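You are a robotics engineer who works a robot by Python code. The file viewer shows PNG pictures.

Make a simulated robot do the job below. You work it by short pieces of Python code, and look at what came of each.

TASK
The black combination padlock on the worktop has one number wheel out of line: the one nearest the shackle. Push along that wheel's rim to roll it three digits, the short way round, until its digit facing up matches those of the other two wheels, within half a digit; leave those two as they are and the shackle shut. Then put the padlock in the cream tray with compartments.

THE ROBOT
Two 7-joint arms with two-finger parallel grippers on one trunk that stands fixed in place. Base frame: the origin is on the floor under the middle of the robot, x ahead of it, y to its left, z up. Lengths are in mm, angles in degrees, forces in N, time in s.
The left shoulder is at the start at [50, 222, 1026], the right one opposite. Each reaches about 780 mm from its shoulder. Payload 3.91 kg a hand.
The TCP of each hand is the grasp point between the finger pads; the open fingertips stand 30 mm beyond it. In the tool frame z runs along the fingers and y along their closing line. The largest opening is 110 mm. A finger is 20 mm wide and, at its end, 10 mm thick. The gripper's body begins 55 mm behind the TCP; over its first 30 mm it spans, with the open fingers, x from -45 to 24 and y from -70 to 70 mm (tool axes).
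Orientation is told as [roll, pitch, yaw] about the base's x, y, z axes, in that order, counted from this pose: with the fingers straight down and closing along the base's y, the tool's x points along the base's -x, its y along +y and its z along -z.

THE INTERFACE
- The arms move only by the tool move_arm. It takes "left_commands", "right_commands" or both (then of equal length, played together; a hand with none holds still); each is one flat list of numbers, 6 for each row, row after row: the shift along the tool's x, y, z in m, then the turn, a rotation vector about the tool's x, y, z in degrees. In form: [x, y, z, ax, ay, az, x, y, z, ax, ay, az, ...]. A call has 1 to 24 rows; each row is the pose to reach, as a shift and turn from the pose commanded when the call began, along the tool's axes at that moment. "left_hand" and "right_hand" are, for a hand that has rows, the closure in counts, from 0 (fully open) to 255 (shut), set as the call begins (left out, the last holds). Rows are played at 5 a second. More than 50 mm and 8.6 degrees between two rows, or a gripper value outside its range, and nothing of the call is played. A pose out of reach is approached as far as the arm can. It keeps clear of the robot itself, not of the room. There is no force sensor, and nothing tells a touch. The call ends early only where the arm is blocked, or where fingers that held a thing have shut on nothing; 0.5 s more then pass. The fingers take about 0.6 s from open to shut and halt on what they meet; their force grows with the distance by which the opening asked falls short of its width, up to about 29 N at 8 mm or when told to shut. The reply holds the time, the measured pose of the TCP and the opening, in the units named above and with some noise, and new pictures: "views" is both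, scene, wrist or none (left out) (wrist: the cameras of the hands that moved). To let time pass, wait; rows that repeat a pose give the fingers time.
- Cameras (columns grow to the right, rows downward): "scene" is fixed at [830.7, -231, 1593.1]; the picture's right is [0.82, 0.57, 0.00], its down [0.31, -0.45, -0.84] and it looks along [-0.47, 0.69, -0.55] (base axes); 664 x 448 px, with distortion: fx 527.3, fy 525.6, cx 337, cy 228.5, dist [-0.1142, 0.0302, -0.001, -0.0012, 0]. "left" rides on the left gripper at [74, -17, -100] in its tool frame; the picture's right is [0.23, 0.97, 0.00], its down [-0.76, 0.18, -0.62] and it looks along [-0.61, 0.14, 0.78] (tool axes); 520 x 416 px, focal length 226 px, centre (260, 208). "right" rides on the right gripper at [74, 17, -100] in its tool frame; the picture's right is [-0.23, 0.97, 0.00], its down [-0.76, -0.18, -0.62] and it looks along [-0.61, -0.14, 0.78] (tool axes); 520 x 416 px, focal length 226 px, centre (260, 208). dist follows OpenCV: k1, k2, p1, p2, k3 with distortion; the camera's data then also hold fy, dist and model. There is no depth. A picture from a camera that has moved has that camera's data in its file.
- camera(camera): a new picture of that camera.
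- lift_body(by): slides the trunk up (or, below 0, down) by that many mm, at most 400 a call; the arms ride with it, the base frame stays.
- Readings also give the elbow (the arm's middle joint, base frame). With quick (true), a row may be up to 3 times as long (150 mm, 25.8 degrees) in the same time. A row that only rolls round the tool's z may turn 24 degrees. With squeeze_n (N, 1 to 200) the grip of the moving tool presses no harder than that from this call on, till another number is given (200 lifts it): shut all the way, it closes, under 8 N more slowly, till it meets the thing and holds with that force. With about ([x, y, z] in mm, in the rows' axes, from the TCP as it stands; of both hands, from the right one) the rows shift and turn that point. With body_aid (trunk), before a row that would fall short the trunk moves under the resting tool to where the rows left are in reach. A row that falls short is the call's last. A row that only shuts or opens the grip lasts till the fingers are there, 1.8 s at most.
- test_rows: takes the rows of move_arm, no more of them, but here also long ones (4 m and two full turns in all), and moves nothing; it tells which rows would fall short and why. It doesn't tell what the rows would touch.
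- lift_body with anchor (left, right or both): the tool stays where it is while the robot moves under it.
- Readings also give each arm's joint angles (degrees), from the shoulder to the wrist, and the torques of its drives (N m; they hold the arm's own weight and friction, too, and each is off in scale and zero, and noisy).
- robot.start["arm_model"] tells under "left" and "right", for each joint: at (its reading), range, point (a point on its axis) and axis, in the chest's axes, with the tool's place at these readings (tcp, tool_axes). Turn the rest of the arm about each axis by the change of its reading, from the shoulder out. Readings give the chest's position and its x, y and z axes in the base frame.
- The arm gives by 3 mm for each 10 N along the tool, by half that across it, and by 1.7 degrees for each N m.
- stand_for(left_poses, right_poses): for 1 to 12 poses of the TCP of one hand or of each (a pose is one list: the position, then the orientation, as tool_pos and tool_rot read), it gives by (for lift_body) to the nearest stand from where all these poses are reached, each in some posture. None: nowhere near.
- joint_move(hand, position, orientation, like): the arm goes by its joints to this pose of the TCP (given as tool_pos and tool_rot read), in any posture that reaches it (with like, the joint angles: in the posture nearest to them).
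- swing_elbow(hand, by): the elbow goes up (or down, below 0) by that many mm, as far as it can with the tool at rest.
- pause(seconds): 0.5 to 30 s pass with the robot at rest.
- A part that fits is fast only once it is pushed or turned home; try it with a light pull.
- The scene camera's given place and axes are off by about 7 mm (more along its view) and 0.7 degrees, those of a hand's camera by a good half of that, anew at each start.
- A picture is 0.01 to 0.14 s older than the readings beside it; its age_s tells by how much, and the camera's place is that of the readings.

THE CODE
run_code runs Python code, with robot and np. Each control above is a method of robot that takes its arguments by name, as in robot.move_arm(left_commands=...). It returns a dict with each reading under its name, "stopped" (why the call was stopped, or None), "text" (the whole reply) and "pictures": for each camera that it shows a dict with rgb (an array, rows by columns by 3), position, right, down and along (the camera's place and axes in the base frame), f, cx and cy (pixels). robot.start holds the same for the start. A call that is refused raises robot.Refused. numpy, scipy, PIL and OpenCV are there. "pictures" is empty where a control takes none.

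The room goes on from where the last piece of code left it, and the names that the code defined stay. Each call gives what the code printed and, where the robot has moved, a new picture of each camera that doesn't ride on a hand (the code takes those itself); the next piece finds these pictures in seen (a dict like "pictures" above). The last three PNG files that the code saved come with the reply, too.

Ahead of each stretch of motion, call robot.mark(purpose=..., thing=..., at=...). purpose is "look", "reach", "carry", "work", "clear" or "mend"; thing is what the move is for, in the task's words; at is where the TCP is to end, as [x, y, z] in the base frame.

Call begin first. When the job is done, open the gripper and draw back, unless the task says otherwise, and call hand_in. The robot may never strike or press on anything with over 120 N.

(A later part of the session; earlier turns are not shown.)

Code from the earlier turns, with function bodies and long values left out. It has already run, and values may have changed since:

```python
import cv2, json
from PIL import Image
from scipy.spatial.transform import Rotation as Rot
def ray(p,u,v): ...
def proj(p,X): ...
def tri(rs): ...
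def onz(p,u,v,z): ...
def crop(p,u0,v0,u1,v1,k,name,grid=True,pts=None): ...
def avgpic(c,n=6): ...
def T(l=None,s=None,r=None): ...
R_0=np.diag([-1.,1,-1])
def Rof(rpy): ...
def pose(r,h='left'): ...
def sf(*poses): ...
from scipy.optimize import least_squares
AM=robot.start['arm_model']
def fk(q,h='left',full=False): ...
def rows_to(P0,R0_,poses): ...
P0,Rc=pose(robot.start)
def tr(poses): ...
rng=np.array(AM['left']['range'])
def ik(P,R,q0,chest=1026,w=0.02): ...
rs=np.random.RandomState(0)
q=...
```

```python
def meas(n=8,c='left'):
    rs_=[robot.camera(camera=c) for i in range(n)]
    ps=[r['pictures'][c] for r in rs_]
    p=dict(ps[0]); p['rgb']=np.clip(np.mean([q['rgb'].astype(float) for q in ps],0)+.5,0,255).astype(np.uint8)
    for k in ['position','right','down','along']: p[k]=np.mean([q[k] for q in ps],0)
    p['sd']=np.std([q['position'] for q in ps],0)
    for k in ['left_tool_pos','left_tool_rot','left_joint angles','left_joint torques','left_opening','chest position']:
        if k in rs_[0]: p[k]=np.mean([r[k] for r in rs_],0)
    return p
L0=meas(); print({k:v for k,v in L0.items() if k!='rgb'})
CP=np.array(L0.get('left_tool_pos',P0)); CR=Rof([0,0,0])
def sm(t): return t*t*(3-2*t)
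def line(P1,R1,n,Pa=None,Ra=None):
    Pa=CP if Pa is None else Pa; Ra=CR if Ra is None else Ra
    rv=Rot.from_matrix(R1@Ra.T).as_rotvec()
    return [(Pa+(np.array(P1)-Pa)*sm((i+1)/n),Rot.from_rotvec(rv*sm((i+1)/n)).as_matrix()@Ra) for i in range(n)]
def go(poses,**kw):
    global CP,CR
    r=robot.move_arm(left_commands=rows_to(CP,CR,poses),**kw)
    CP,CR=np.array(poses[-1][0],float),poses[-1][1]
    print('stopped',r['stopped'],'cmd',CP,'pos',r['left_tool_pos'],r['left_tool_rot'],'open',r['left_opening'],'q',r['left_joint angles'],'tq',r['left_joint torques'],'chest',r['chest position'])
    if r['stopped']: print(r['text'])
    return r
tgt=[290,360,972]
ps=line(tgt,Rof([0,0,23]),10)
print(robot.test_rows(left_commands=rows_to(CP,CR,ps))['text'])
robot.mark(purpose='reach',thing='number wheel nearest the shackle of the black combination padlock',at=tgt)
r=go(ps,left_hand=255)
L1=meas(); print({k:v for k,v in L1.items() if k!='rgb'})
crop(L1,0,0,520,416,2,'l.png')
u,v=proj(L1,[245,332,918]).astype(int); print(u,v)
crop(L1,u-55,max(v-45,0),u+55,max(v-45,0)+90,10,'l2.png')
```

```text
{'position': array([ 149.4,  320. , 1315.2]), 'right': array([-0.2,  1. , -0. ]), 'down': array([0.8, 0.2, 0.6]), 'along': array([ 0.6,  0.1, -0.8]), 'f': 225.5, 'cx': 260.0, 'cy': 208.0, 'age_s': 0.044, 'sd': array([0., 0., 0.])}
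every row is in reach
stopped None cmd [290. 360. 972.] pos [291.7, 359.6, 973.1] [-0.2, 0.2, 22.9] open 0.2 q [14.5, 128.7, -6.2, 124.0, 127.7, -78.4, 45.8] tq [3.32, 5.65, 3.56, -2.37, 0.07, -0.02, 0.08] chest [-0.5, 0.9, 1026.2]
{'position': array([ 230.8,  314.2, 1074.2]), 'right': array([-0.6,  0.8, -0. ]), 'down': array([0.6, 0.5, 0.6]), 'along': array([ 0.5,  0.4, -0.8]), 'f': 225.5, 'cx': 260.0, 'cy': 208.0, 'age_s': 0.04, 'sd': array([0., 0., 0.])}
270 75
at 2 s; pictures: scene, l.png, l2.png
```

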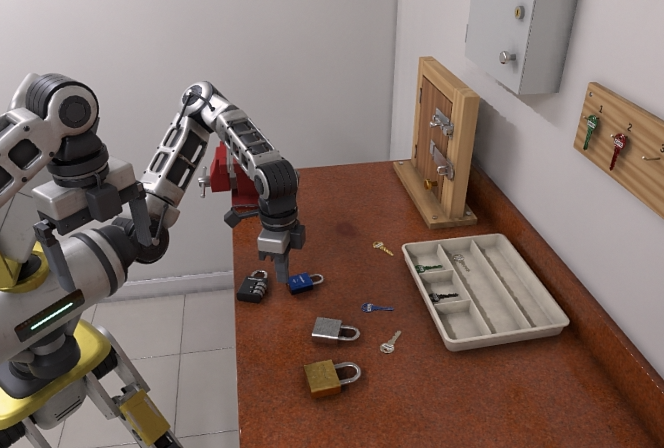

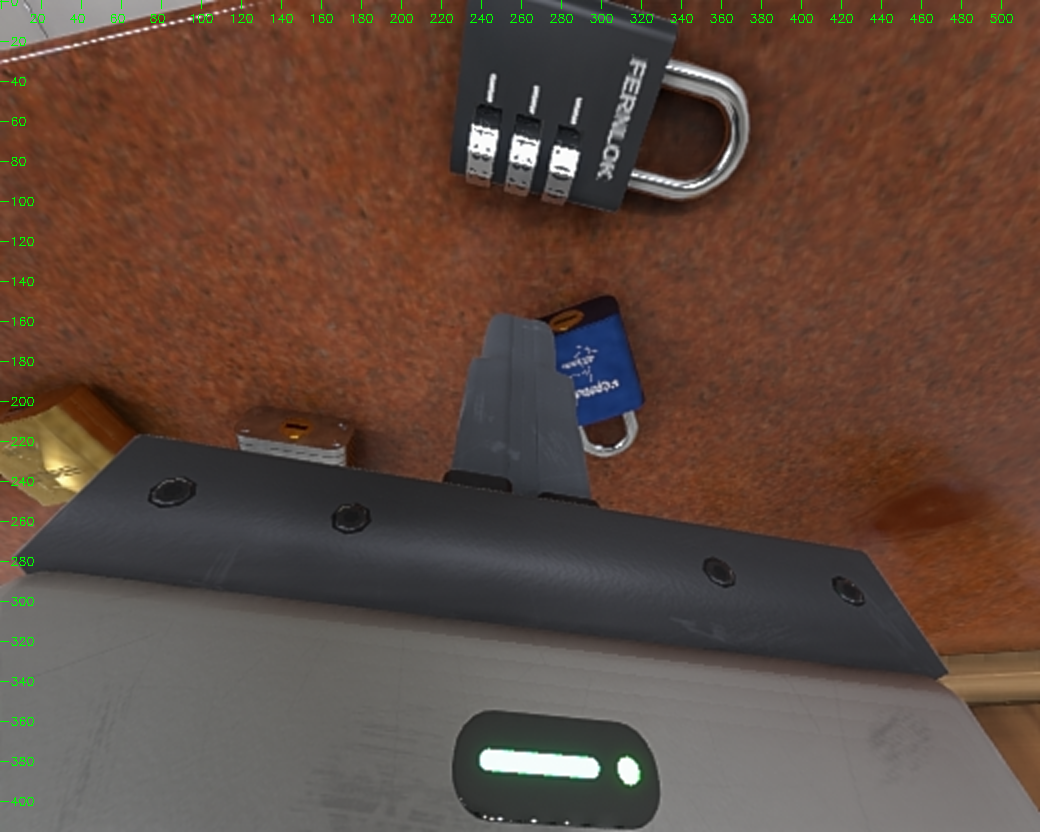

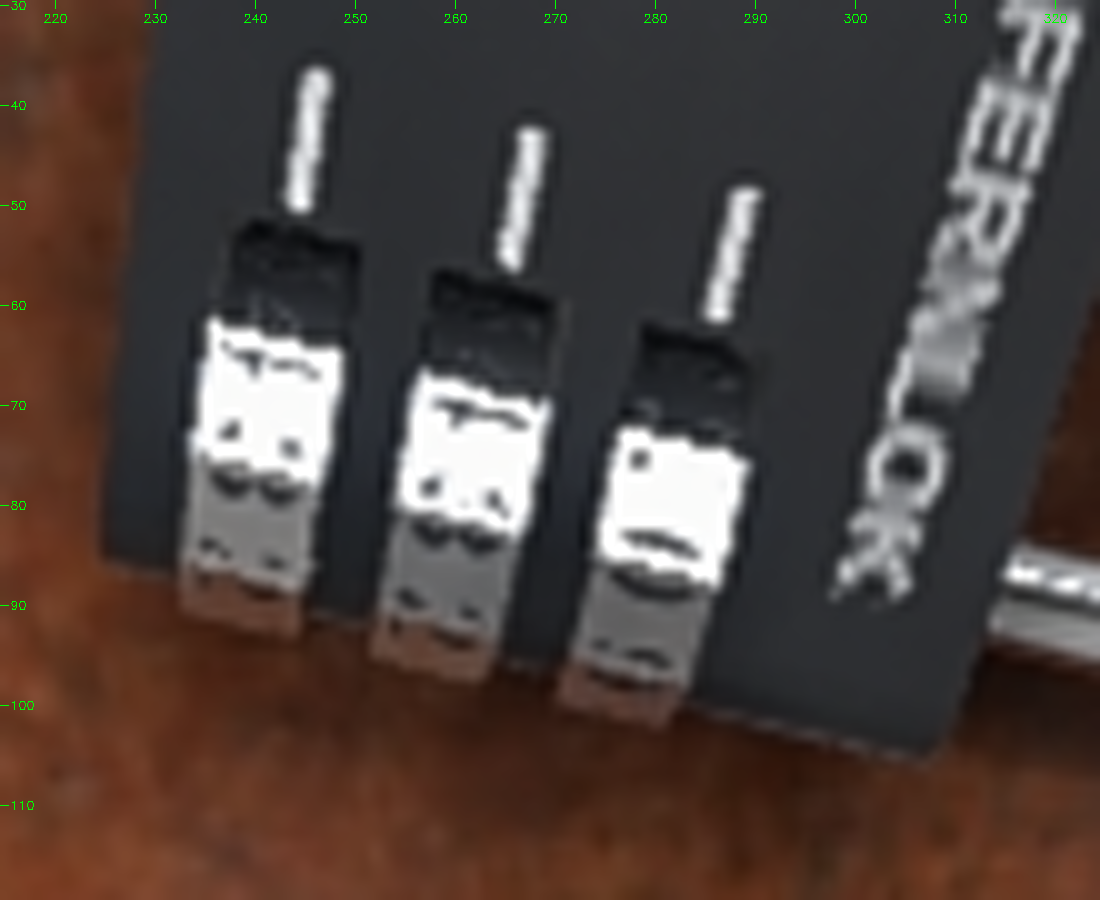

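```python
r1=r
print(robot.camera(camera='left').keys())
np.set_printoptions(precision=2,suppress=True)
for a,b in [((243,98.3),(245.3,43.5)),((250.1,96.2),(266.5,49.4)),((257.5,94.8),(287.6,55)),((272,107.5),(308,105.5)),((241,112.5),(224.5,85.5))]:
    print(tri([ray(L0,*a),ray(L1,*b)]))
L1=meas(24)
def rect(p,c,ang,w,h,k,z=None,interp=cv2.INTER_CUBIC):
    ex=np.array([np.cos(np.radians(ang)),np.sin(np.radians(ang)),0]);ey=np.array([-ex[1],ex[0],0])
    X,Y=np.meshgrid((np.arange(w*k)+.5)/k-w/2,h/2-(np.arange(h*k)+.5)/k)
    W=np.array(c,float)+X[...,None]*ex+Y[...,None]*ey-p['position']
    d=W@p['along'];u=p['cx']+p['f']*(W@p['right'])/d;v=p['cy']+p['f']*(W@p['down'])/d
    return cv2.remap(p['rgb'],u.astype(np.float32),v.astype(np.float32),interp)
c=onz(L1,260.5,77,920);print(c)
a=rect(L1,c,23,34,40,14)
g=cv2.cvtColor(a,cv2.COLOR_RGB2GRAY).astype(float)
b=np.clip((g-10)*4,0,255).astype(np.uint8)
d=np.clip((g-200)*4.6,0,255).astype(np.uint8)
Image.fromarray(np.hstack([g.astype(np.uint8),b,d])).save('l2.png')
Image.fromarray(rect(L1,c,23,34,40,5)).save('l3.png')
```

```text
dict_keys(['stopped', 'text', 'taken', 'pictures'])
(array([240.55, 312.39, 927.87]), [1.2911556143233969, 1.2911556143234129])
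(array([236.6 , 323.07, 919.32]), [1.0440690321864985, 1.0440690321865145])
(array([231.76, 334.32, 918.97]), [1.0004895659487543, 1.0004895659487123])
(array([245.04, 362.55, 917.74]), [0.827338893757425, 0.8273388937574406])
(array([269.96, 313.  , 901.99]), [1.0496409816833954, 1.0496409816834986])
[249.24 327.27 920.  ]
at 2 s; pictures: l2.png, l3.png
```

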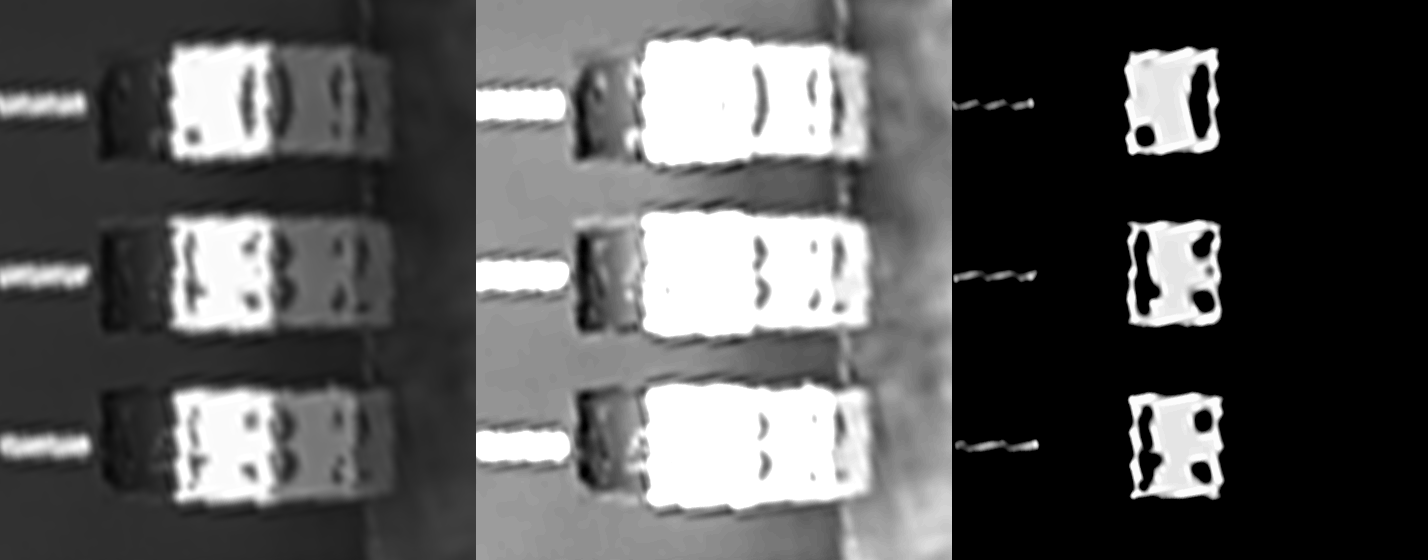

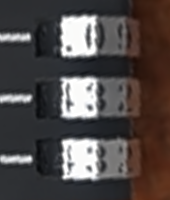

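```python
def gam(p,g=0.55): return (255*(p['rgb']/255.)**g).astype(np.uint8)
crop(gam(L0),90,125,190,235,9,'a.png')
crop(gam(L0),320,165,430,280,9,'b.png')
crop(gam(L1),210,145,310,260,9,'c.png')
```

```text
at 2 s; pictures: a.png, b.png, c.png
```

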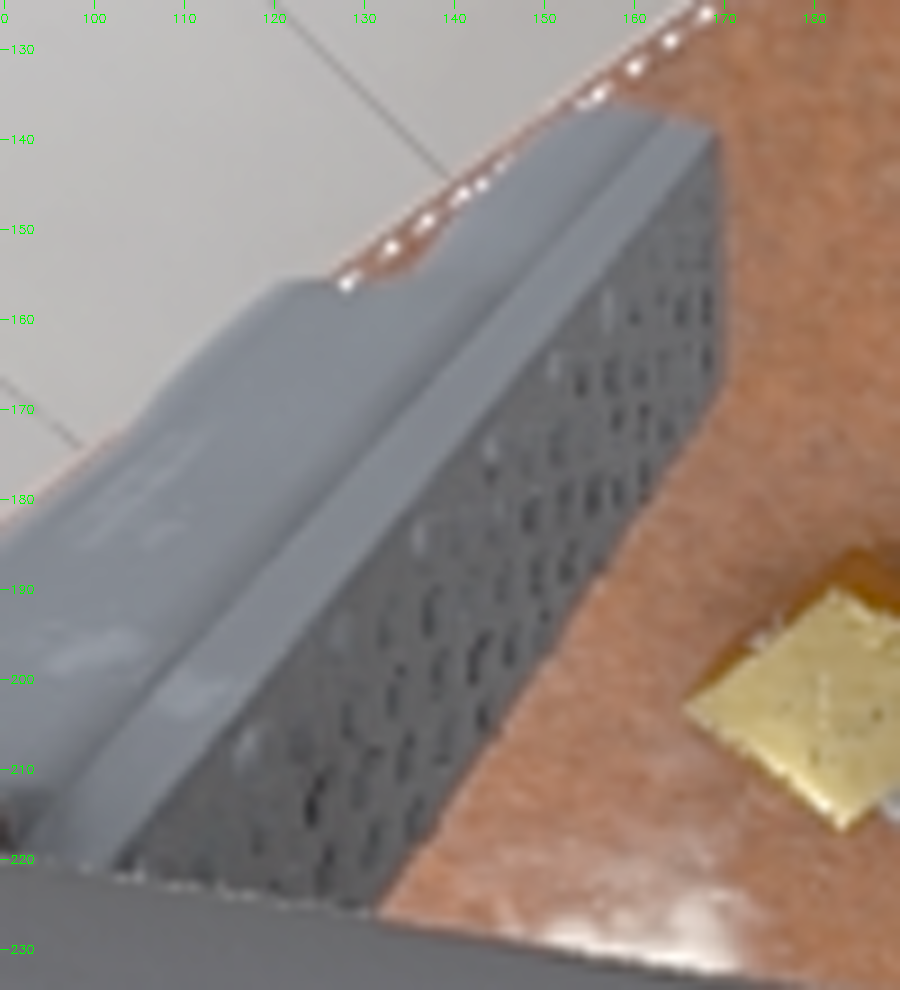

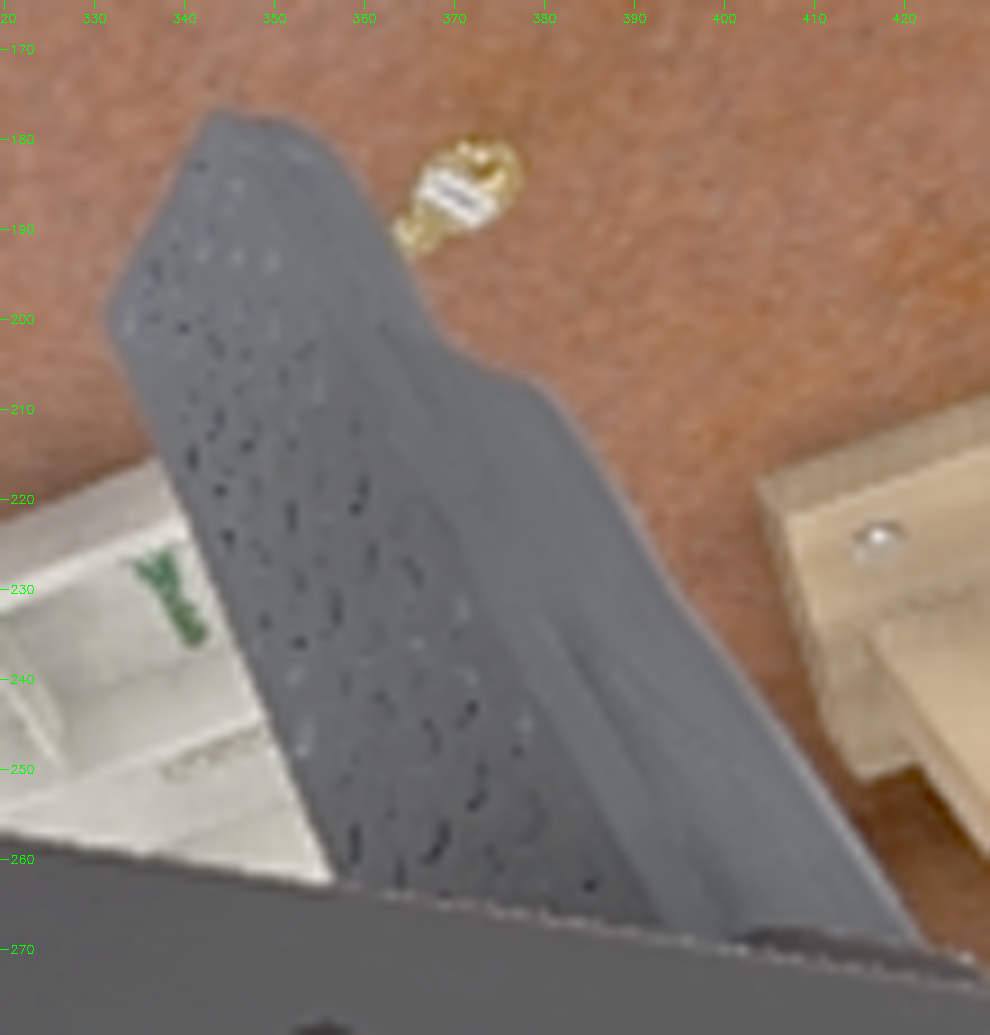

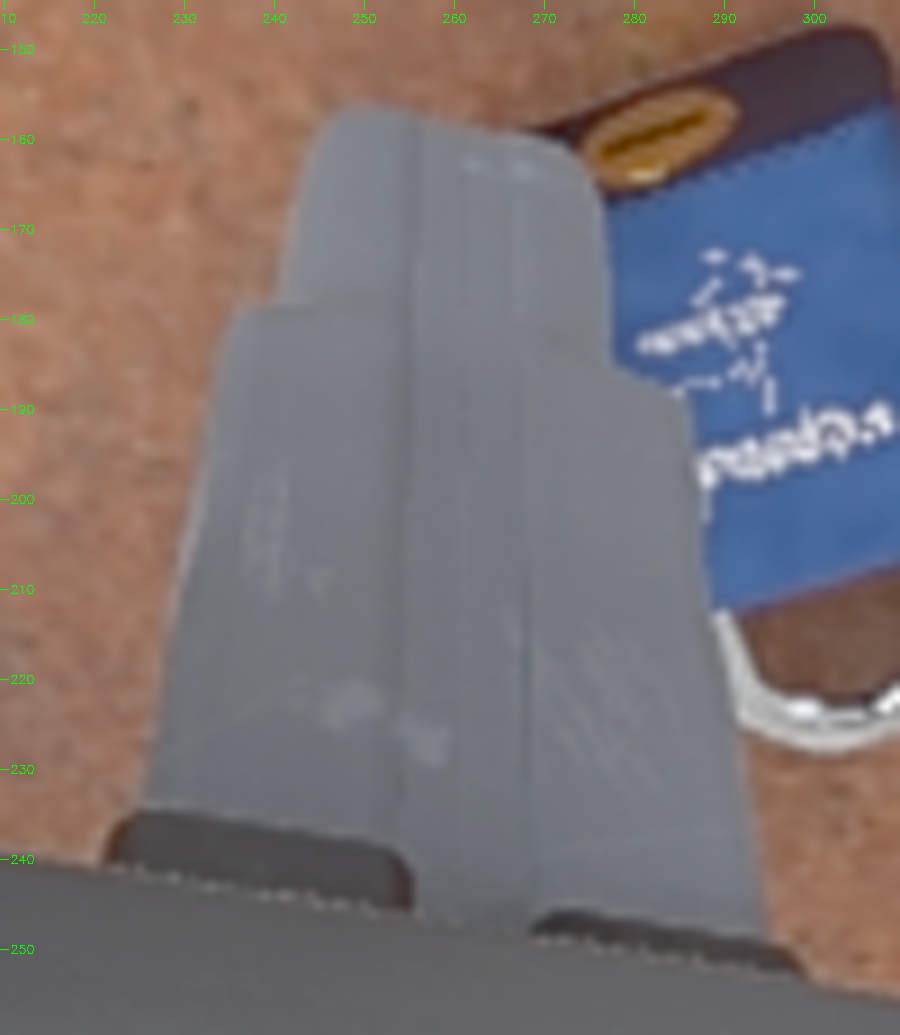

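```python
Pa,Ra=pose(robot.start);Pb,Rb=pose(r1)
for p,P_,R_ in((L0,Pa,Ra),(L1,Pb,Rb)):
    print(R_.T@(p['position']-P_)); print(np.round(R_.T@np.array([p['right'],p['down'],p['along']]).T,4).tolist())
for rr in (robot.start,r1):
    p,R_=fk(rr['left_joint angles']); print('fk',p+rr['chest position'],Rot.from_matrix(R_@R_0).as_euler('xyz',degrees=True), rr['chest axes'])
Cn=Rof([0,0,0]).T@np.array([L0['right'],L0['down'],L0['along']]).T
Cn=Rot.from_matrix(Cn).as_matrix(); tn=np.array([74,-17,-100.])
def camT(x):
    C=Rot.from_rotvec(x[3:6],degrees=True).as_matrix()@Cn
    return dict(position=tn+x[:3],right=C[:,0],down=C[:,1],along=C[:,2],f=225.5,cx=259.5,cy=207.5)
cor=[((10,-55),(169.5,139.0),(102,221)),((-10,-55),(170.2,167.8),(131,226)),((10,55),(343.3,176.2),(393,267)),((-10,55),(331.2,199.7),(357,262.5)),((10,0),(261.5,158.3),(261,245))]
def fres(x):
    c=camT(x);o=[]
    for xy,a,b in cor:
        A=proj(c,[*xy,30]);B=proj(c,[*xy,-30]);n=(B-A)[::-1]*[1,-1];n/=np.linalg.norm(n)
        o+=list((A-a)/.4)+[n@(np.array(b)-A)/.5]
    return np.r_[o,x[:3]/3,x[3:6]/.4]
s=least_squares(fres,np.zeros(6));xc=s.x
print(xc,np.sqrt(np.diag(np.linalg.inv(s.jac.T@s.jac))),s.fun)
crop(L1,215,0,385,115,6,'a.png')
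crop(L1,260,135,340,235,9,'b.png')
S1=avgpic('scene',12)
crop(gam(S1,.7),228,258,300,310,15,'c.png')
```

```text
[  71.63  -17.05 -101.57]
[[0.2275, -0.7607, -0.608], [0.9738, 0.1769, 0.1432], [-0.0014, -0.6246, 0.7809]]
[  74.12  -18.48 -100.78]
[[0.2277, -0.7594, -0.6095], [0.9738, 0.1784, 0.1416], [0.0011, -0.6257, 0.7802]]
fk [ 222.02  337.88 1213.71] [-0.04 -0.01  0.07] [[1.0, 0.0004, 0.0], [-0.0004, 1.0, 0.0], [0.0, 0.0, 1.0]]
fk [290.89 359.95 974.01] [-0.25  0.14 23.01] [[1.0, 0.0, 0.0], [0.0, 1.0, 0.0], [0.0, 0.0, 1.0]]
[-2.46  2.59  2.49  0.37 -0.15  0.22] [0.3  0.33 0.45 0.11 0.18 0.13] [ 0.07 -1.42  0.93 -0.26  0.78 -2.69  0.9  -0.5  -1.31 -1.06  0.76  2.31
 -0.6  -0.2  -0.1  -0.82  0.86  0.83  0.92 -0.37  0.55]
at 2 s; pictures: a.png, b.png, c.png
```

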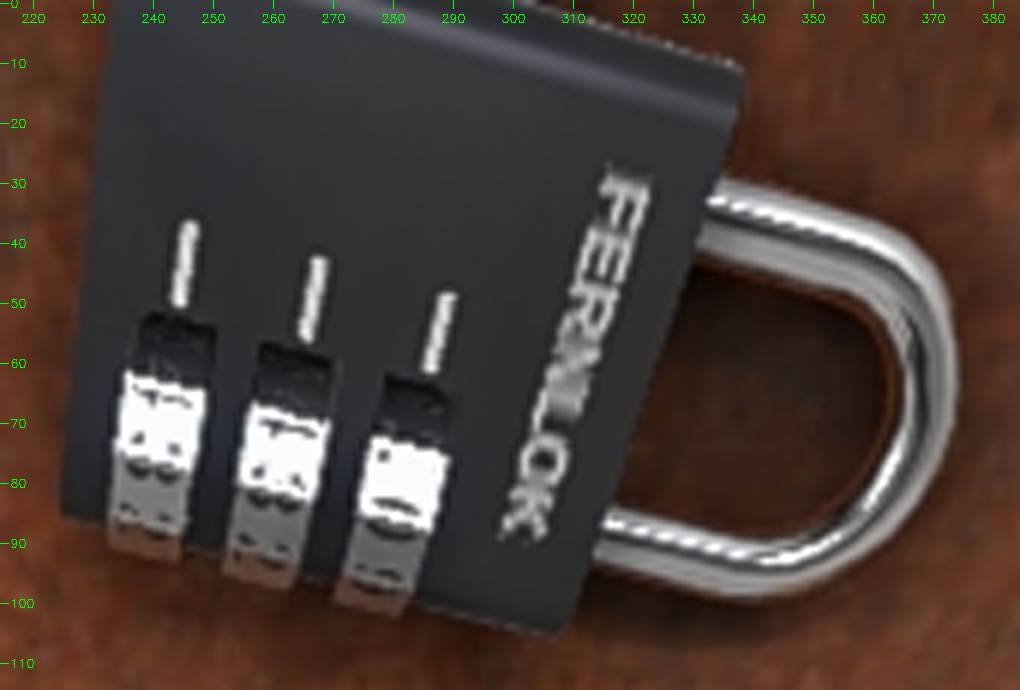

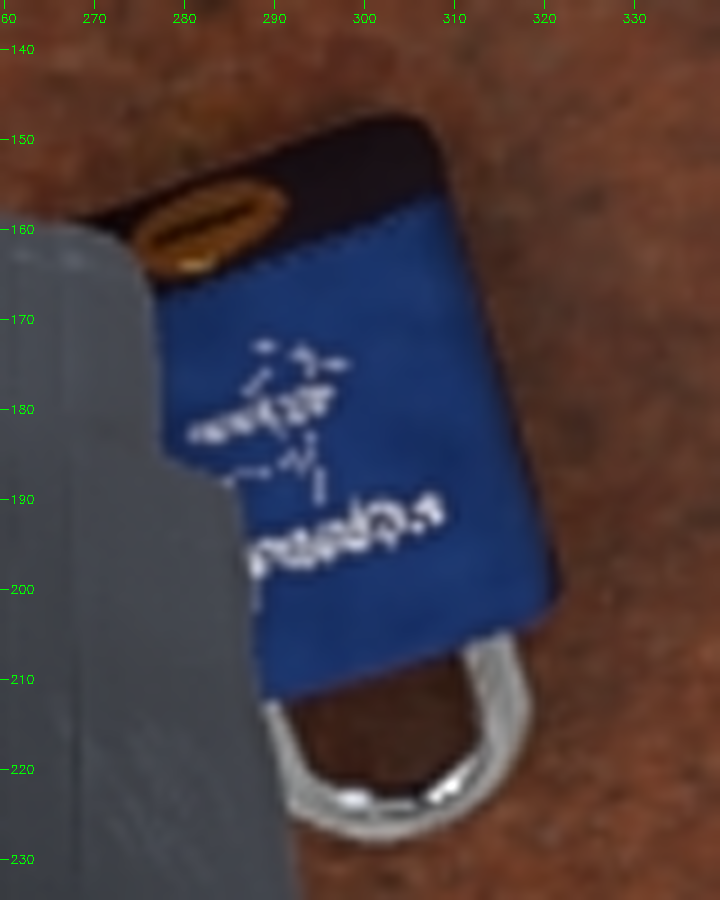

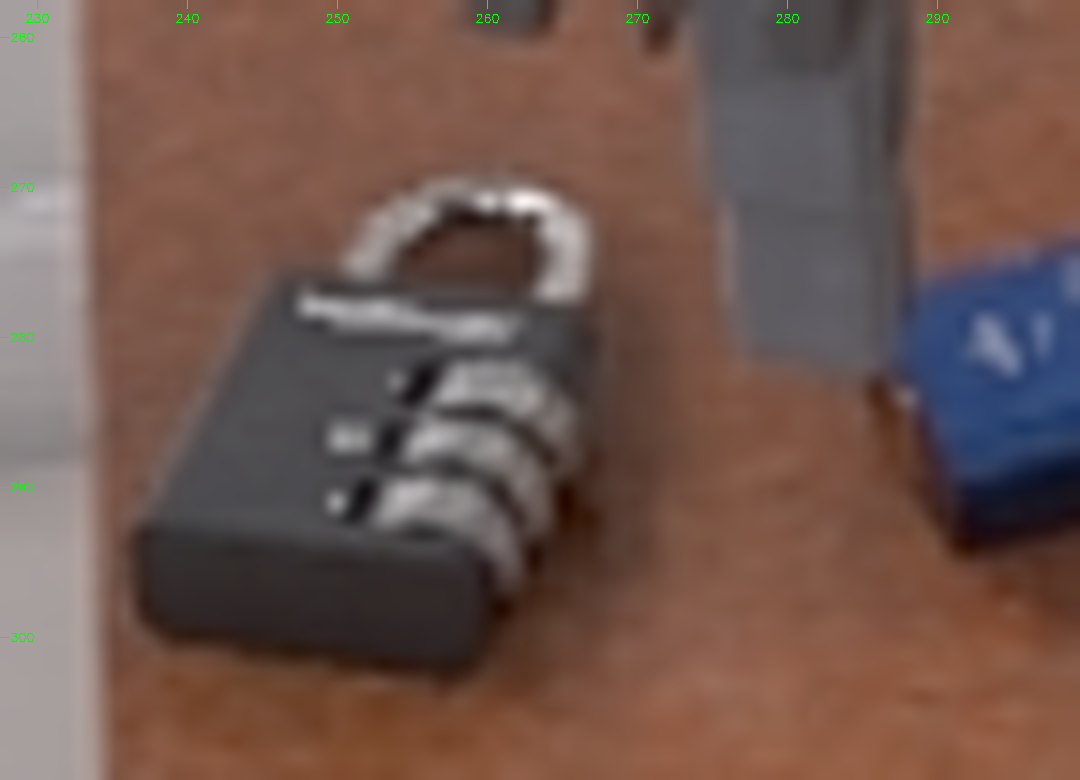

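```python
def fix(p,P_,R_):
    c=camT(xc);q=dict(p)
    q.update(position=P_+R_@c['position'],right=R_@c['right'],down=R_@c['down'],along=R_@c['along'],cx=259.5,cy=207.5,P=P_,R=R_)
    return q
def best(p,rr,verbose=True):
    P1,R1=pose(rr)
    Cw=Rot.from_matrix(np.array([p['right'],p['down'],p['along']]).T).as_matrix()
    R2=Cw@Cn.T; P2=p['position']-R2@tn
    P3,R3=fk(rr['left_joint angles']);P3=P3+[0,0,1026]
    if verbose: print('read',P1,'cam',P2,'fk',P3,[Rot.from_matrix(R@R_0).as_euler('xyz',degrees=True) for R in (R1,R2,R3)])
    return fix(p,(P1+P2+P3)/3,Rot.from_matrix([R1,R2,R3]).mean().as_matrix())
F0=best(L0,robot.start);F1=best(L1,r1)
for a,b in [((250.1,96.2),(266.5,49.4)),((257.5,94.8),(287.6,55)),((266.8,100.4),(305,76.3)),((291.6,88),(374,60))]:
    print(tri([ray(F0,*a),ray(F1,*b)]))
for z in (922,927):
    print([onz(F1,*q,z) for q in [(240.3,76.7),(260.3,82),(280.2,86.8)]])
m=[onz(F1,*q,918) for q in [(245.3,43.5),(266.5,49.4),(287.6,55)]];print(m,np.degrees(np.arctan2(*(m[2]-m[0])[1::-1])))
m=[onz(F1,*q,910) for q in [(224.5,85.5),(307.5,105.3)]];print(m,np.degrees(np.arctan2(*(m[1]-m[0])[1::-1])))
print(proj(S1,F1['P']+F1['R']@[10,-9,30]),proj(S1,F1['P']+F1['R']@[-10,-9,30]))
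for z in (918,922,927): print(z,proj(S1,onz(F1,266.5,49.4,z)),proj(S1,onz(F1,260.3,82,z)))
```

```text
read [ 221.   337.  1213.6] cam [ 223.4  337.  1215.2] fk [ 221.82  337.48 1213.81] [array([-0.1,  0. ,  0.1]), array([0., 0., 0.]), array([-0.04, -0.01,  0.07])]
read [291.7 359.6 973.1] cam [292.42 358.13 974.01] fk [291.39 359.05 973.81] [array([-0.2,  0.2, 22.9]), array([-0.23,  0.09, 22.81]), array([-0.25,  0.14, 23.01])]
(array([237.41, 324.9 , 926.02]), [0.29849283604974763, 0.29849283604974575])
(array([232.75, 335.63, 926.24]), [0.16342383866774365, 0.16342383866787352])
(array([235.33, 350.18, 931.11]), [1.3369929960896036, 1.336992996089585])
(array([209.11, 380.9 , 921.99]), [4.980617229268408, 4.980617229268505])
[array([256.93, 320.92, 922.  ]), array([252.3 , 331.89, 922.  ]), array([247.4 , 342.92, 922.  ])]
[array([256.08, 320.83, 927.  ]), array([251.61, 331.44, 927.  ]), array([246.87, 342.1 , 927.  ])]
[array([242.53, 314.52, 918.  ]), array([237.8 , 325.57, 918.  ]), array([232.88, 336.77, 918.  ])] 113.45564015617204
[array([269.06, 315.62, 910.  ]), array([246.53, 366.74, 910.  ])] 113.78382950582717
[274.61 286.03] [284.59 287.43]
918 [249.85 292.71] [257.83 293.75]
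922 [249.53 291.18] [257.32 292.19]
927 [249.13 289.26] [256.68 290.23]
at 2 s; pictures: none, as the robot has not moved
```

```python
tgt=[236.2,343.5,971]
robot.mark(purpose='reach',thing='number wheel nearest the shackle',at=tgt)
r2=go(line(tgt,Rof([0,0,23.6]),6))
L2=meas(16);F2=best(L2,r2);S2=avgpic('scene',12)
crop(gam(L2,.75),190,80,350,200,7,'a.png')
crop(gam(S2,.7),222,245,294,310,14,'c.png')
```

```text
stopped None cmd [236.2 343.5 971. ] pos [235.4, 343.8, 970.3] [-0.3, 0.1, 23.3] open 0.2 q [30.2, 130.9, -15.3, 135.1, 129.4, -79.5, 48.2] tq [1.3, 4.61, 2.78, -3.03, 0.01, -0.08, -0.02] chest [-0.5, 0.9, 1026.2]
read [235.4 343.8 970.3] cam [237.28 344.03 970.86] fk [236.31 343.76 971.18] [array([-0.3,  0.1, 23.3]), array([-0.18,  0.15, 23.23]), array([-0.26,  0.1 , 23.39])]
at 4 s; pictures: scene, a.png, c.png
```

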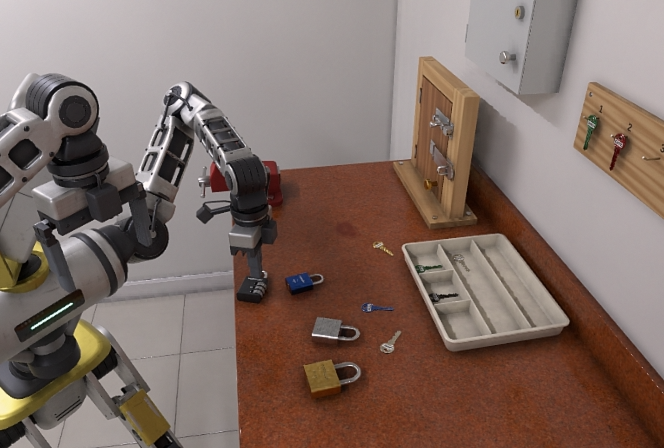

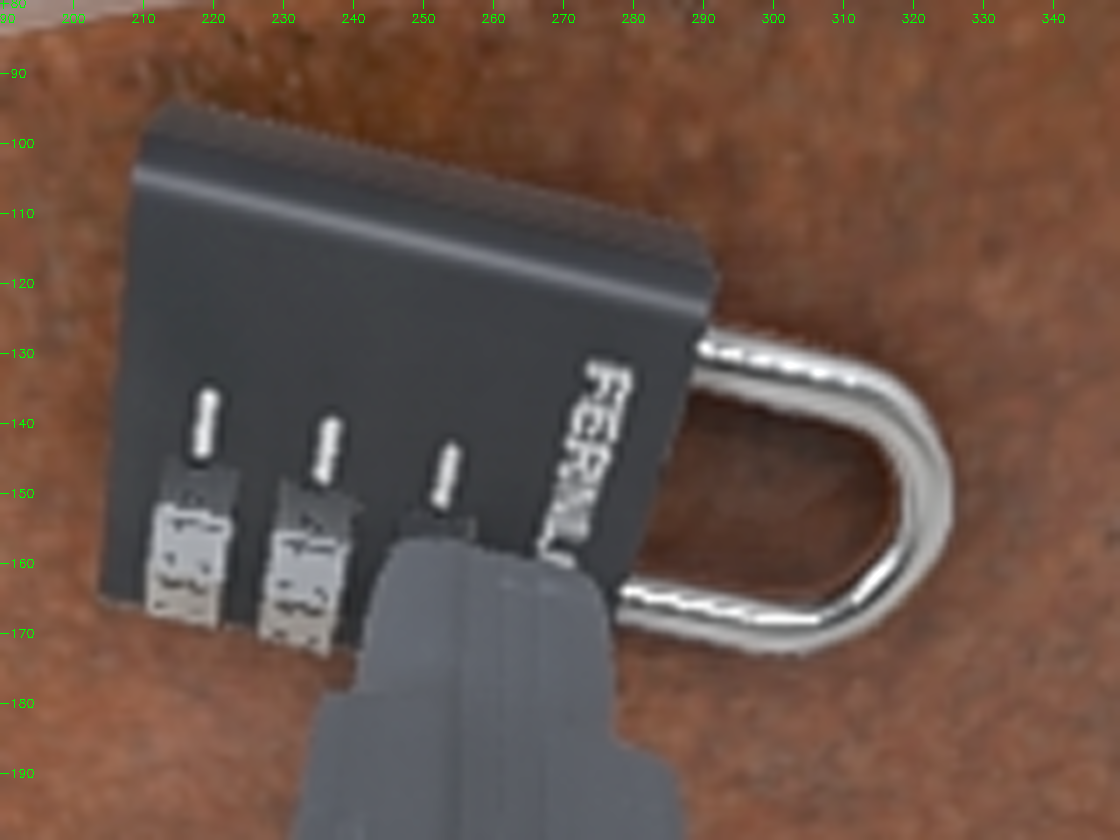

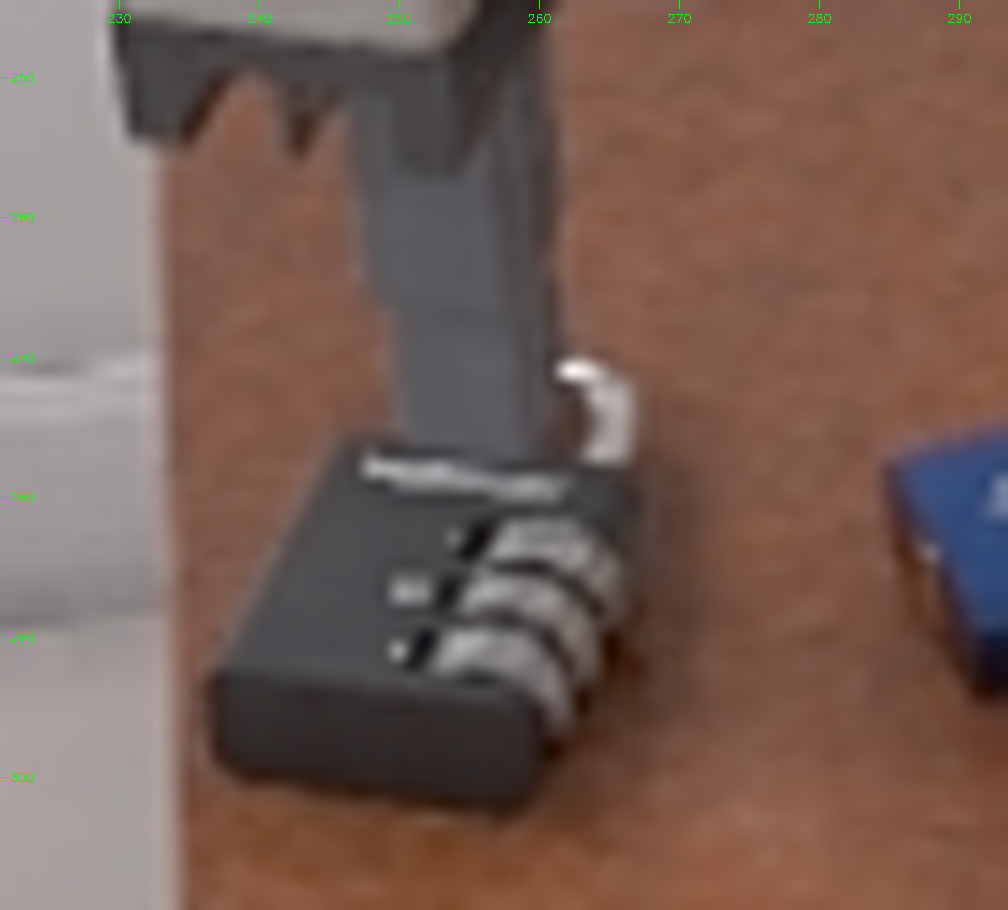

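```python
def cen(p,u,v,du=4,dv=8,thr=110):
    g=p['rgb'].mean(2)[int(v-dv):int(v+dv+1),int(u-du):int(u+du+1)]
    w=np.clip(g-thr,0,60);V,U=np.mgrid[int(v-dv):int(v+dv+1),int(u-du):int(u+du+1)]
    return (w*U).sum()/w.sum(),(w*V).sum()/w.sum()
def tl(F,X): return F['R'].T@(X-F['P'])
for a,b in [((245.3,43.5),(219,140)),((266.5,49.4),(236.2,144)),((287.6,55),(253.2,147.5))]:
    a=cen(L1,*a,dv=9);b=cen(L2,*b,dv=6)
    X,e=tri([ray(F1,*a),ray(F2,*b)]);print('mark',X,e,tl(F2,X))
for n,a,b in [('top',(240.3,76.7),(216,161.5)),('top',(260.3,82),(232.6,165)),('4',(242,62.7),(217.3,152)),('4',(262.7,68),(234.2,155.7))]:
    X,e=tri([ray(F1,*a),ray(F2,*b)]);print(n,X,e,tl(F2,X))
crop(L2,200,130,260,180,18,'a.png')
c=[250,328,925]
Image.fromarray(np.hstack([rect(F1,c,23.6,40,40,14),rect(F2,c,23.6,40,40,14)])).save('b.png')
# table height by texture matching
for cc in ([280,300],[255,385],[240,280]):
  sc=[]
  for z in np.arange(890,915,.5):
    a=rect(F1,[*cc,z],23.6,24,24,2)[...,0].astype(float);b=rect(F2,[*cc,z],23.6,24,24,2)[...,0].astype(float)
    a-=cv2.GaussianBlur(a,(0,0),5);b-=cv2.GaussianBlur(b,(0,0),5)
    sc.append((np.corrcoef(a.ravel(),b.ravel())[0,1],z))
  print(cc,max(sc))
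```

```text
mark [242.37 314.59 918.94] [0.1054242141015915, 0.10542421410158348] [  5.93 -29.05  51.98]
mark [237.7  325.69 918.33] [0.07795345009882677, 0.07795345009881426] [  5.83 -17.01  52.53]
mark [232.78 336.7  919.02] [0.08760228481892013, 0.08760228481879508] [ 5.99 -4.95 51.79]
top [257.32 320.99 919.62] [0.03371115222456563, 0.0337111522247059] [-10.33 -29.09  51.26]
top [252.65 332.21 919.35] [0.07926399383454898, 0.07926399383450138] [-10.48 -16.94  51.48]
4 [251.03 318.1  918.19] [0.15629861206959655, 0.15629861206962828] [ -3.41 -29.26  52.71]
4 [246.11 329.26 918.48] [0.16507899873965035, 0.1650789987396732] [ -3.31 -17.05  52.37]
[280, 300] (np.float64(0.9659064601733894), np.float64(896.0))
[255, 385] (np.float64(0.581769408956738), np.float64(896.0))
[240, 280] (np.float64(0.18968642230096952), np.float64(891.0))
at 4 s; pictures: a.png, b.png
```

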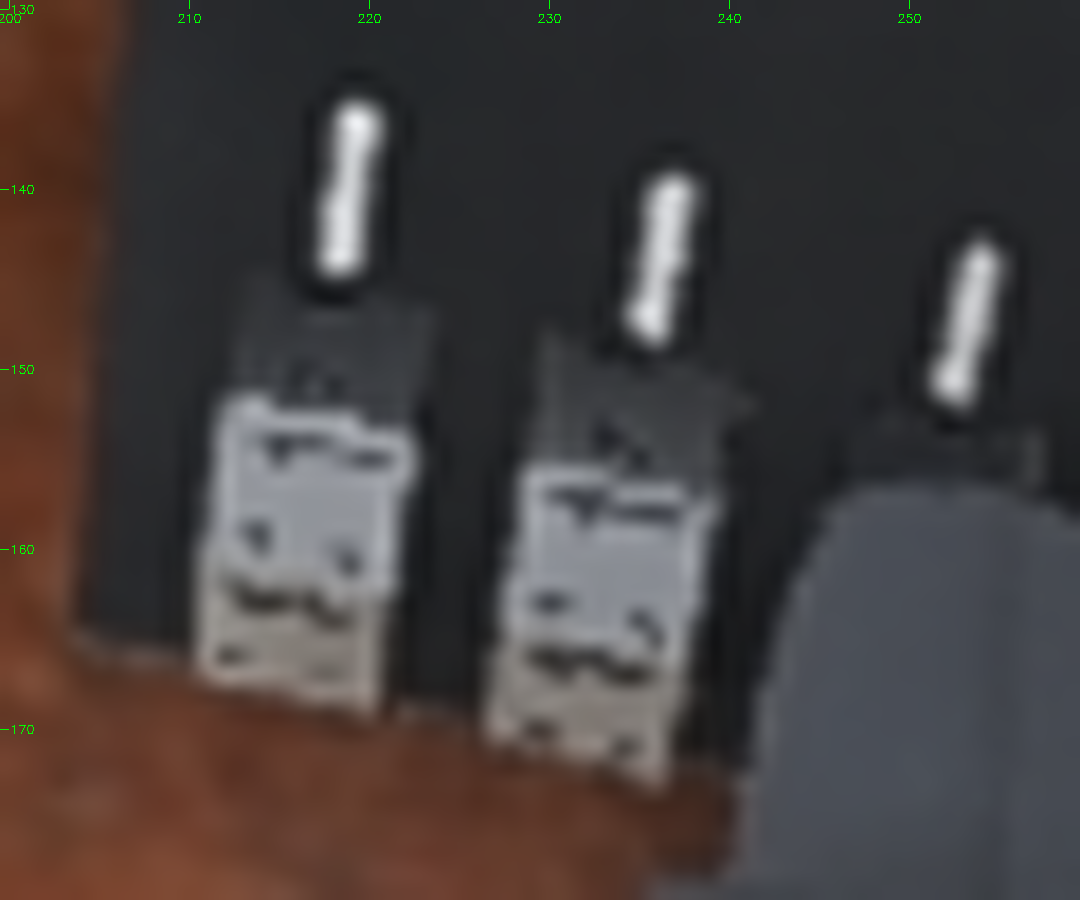

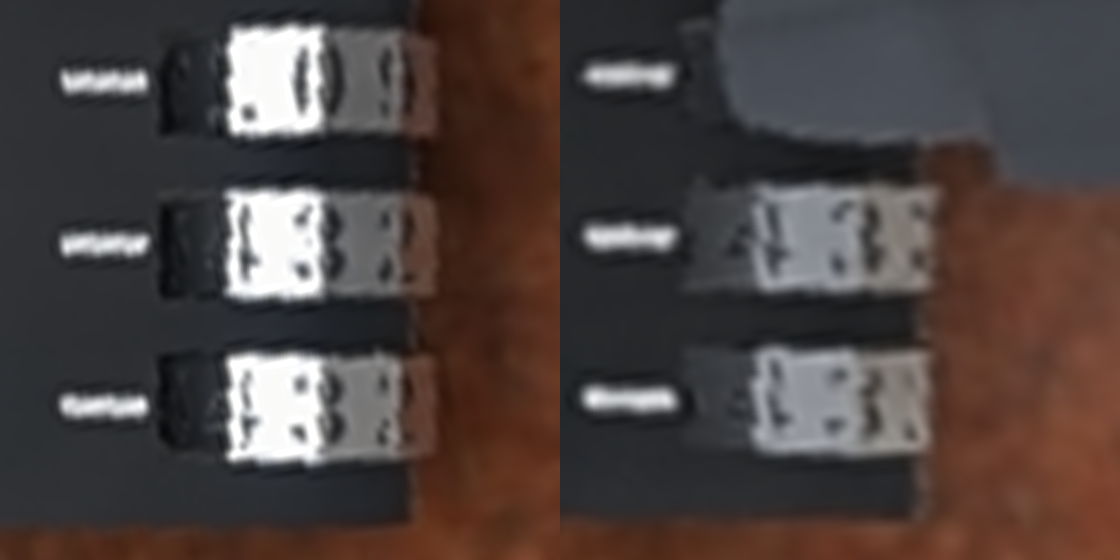

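```python
def hp(a):
    a=a[...,0].astype(np.float32); a=cv2.GaussianBlur(a,(0,0),1.2); return a-cv2.GaussianBlur(a,(0,0),7)
def istable(a):
    a=a.astype(float); return ((a[...,0]>1.35*a[...,1])&(a[...,0]>40)).mean()>.995
def matches(Fa,Fb,z=899,xs=np.arange(60,420,15),ys=np.arange(180,560,15),thr=.6):
    out=[]
    for x in xs:
        for y in ys:
            ok=True
            for F in(Fa,Fb):
                u,v=proj(F,[x,y,z]); ok&=(20<u<500 and 20<v<270)
            if not ok: continue
            a=rect(Fa,[x,y,z],0,26,26,2);b=rect(Fb,[x,y,z],0,36,36,2)
            if not(istable(a) and istable(b)): continue
            m=cv2.matchTemplate(hp(b),hp(a),cv2.TM_CCOEFF_NORMED)
            j,i=np.unravel_index(m.argmax(),m.shape)
            if m.max()<thr or min(i,j)==0 or max(i,j)==20: continue
            di=.5*(m[j,i-1]-m[j,i+1])/(m[j,i-1]-2*m[j,i]+m[j,i+1]);dj=.5*(m[j-1,i]-m[j+1,i])/(m[j-1,i]-2*m[j,i]+m[j+1,i])
            out.append([proj(Fa,[x,y,z]),proj(Fb,[x+(i+di-10)/2,y-(j+dj-10)/2,z])])
    return np.array(out)
Fs=[F0,F1,F2]
M={(a,b):matches(Fs[a],Fs[b]) for a,b in[(0,1),(0,2),(1,2)]};print({k:len(v) for k,v in M.items()})
mk=[(cen(L1,*a,dv=9),cen(L2,*b,dv=6)) for a,b in [((245.3,43.5),(219,140)),((266.5,49.4),(236.2,144)),((287.6,55),(253.2,147.5))]]
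def vonz(F,uv,z):
    d=F['along']+((uv[:,0]-F['cx'])/F['f'])[:,None]*F['right']+((uv[:,1]-F['cy'])/F['f'])[:,None]*F['down']
    return F['position']+d*((z-F['position'][2])/d[:,2])[:,None]
def vproj(F,X):
    W=X-F['position'];d=W@F['along'];return np.c_[F['cx']+F['f']*(W@F['right'])/d,F['cy']+F['f']*(W@F['down'])/d]
def cams(x):
    global xc
    xc=x[:6];return [fix(F,F['P']+x[7+6*i:10+6*i],Rot.from_rotvec(x[10+6*i:13+6*i],degrees=True).as_matrix()@F['R']) for i,F in enumerate(Fs)]
def bres(x):
    G=cams(x);o=[fres(x[:6])]
    for (a,b),m in M.items():
        if len(m): o.append(((vproj(G[a],vonz(G[b],m[:,1],x[6]))-m[:,0])/.3).ravel())
    o.append(x[7:]/np.tile([.6,.6,.6,.1,.1,.1],len(Fs)))
    return np.concatenate(o)
s=least_squares(bres,np.r_[xc,899,np.zeros(18)],loss='soft_l1');G=cams(s.x)
print(s.x,np.sqrt(np.diag(np.linalg.inv(s.jac.T@s.jac)))[:7],s.fun.std())
for a,b in mk+[((240.3,76.7),(216,161.5)),((260.3,82),(232.6,165)),((242,62.7),(217.3,152)),((262.7,68),(234.2,155.7))]:
    X,e=tri([ray(G[1],*a),ray(G[2],*b)]);print(X,round(e[0],2),tl(G[2],X))
```

```text
{(0, 1): 155, (0, 2): 142, (1, 2): 108}
[ -2.79   2.52   1.87   0.35   0.11   0.21 898.03  -0.17   0.22   0.
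   0.06   0.02  -0.04  -0.13  -0.06  -0.23  -0.05   0.02   0.     0.34
  -0.15   0.23  -0.02  -0.01   0.03] [0.25 0.3  0.37 0.08 0.09 0.17 0.95] 0.22680883328787338
[241.83 314.27 920.8 ] 0.01 [  6.83 -28.84  50.36]
[237.19 325.26 920.19] 0.02 [  6.73 -16.9   50.91]
[232.32 336.17 920.86] 0.0 [ 6.88 -4.96 50.19]
[256.62 320.61 921.44] 0.06 [ -9.27 -28.88  49.68]
[252.   331.73 921.16] 0.01 [ -9.42 -16.84  49.9 ]
[250.4  317.74 920.04] 0.06 [ -2.42 -29.04  51.1 ]
[245.52 328.8  920.31] 0.07 [ -2.32 -16.95  50.77]
at 4 s; pictures: none, as the robot has not moved
```

```python
e=np.array([np.cos(np.radians(23.5)),np.sin(np.radians(23.5)),0]);ax=np.array([-e[1],e[0],0]);up=np.array([0,0,1.])
F0,F1,F2=G; ZT=s.x[6]
tgt=CP+0.5*e-0.8*ax-17*up
robot.mark(purpose='reach',thing='rim of the number wheel nearest the shackle',at=list(map(float,tgt)))
r3=go(line(tgt,CR,4))
L3=meas(16);F3=best(L3,r3);S3=avgpic('scene',12)
crop(gam(L3,.75),170,85,360,210,6,'a.png')
crop(gam(S3,.7),222,245,294,310,14,'c.png')
def relpose(Fref,Fn):
    m=matches(Fref,Fn,z=ZT)
    X=vonz(Fref,m[:,0],ZT)
    def mkF(x): return fix(Fn,Fn['P']+x[:3],Rot.from_rotvec(x[3:],degrees=True).as_matrix()@Fn['R'])
    s=least_squares(lambda x:np.r_[((vproj(mkF(x),X)-m[:,1])/.2).ravel(),x[:3]/1.5,x[3:]/.3],np.zeros(6),loss='soft_l1')
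    F=mkF(s.x);print('n',len(m),'visual pose',F['P'],Rot.from_matrix(F['R']@R_0).as_euler('xyz',degrees=True),'res',s.fun.std());return F
F3=relpose(F2,F3)
W=np.array([247.1,342.7,922.6]);print('F2',F2['P'],'wheel in tool',tl(F3,W))
```

```text
stopped None cmd [236.98 342.97 954.  ] pos [238.4, 343.6, 954.2] [-0.3, 0.1, 23.3] open 0.2 q [29.1, 129.9, -17.1, 136.6, 126.7, -77.0, 49.3] tq [1.13, 4.58, 2.78, -2.83, 0.01, -0.02, -0.02] chest [-0.5, 0.9, 1026.2]
read [238.4 343.6 954.2] cam [239.01 344.18 955.53] fk [237.71 343.64 955.39] [array([-0.3,  0.1, 23.3]), array([-0.24,  0.23, 23.34]), array([-0.21,  0.09, 23.32])]
n 115 visual pose [238.15 343.5  955.1 ] [-0.26  0.12 23.34] res 0.19453730644427397
F2 [236.67 343.71 971.01] wheel in tool [-7.97 -4.13 32.5 ]
at 5 s; pictures: scene, a.png, c.png
```

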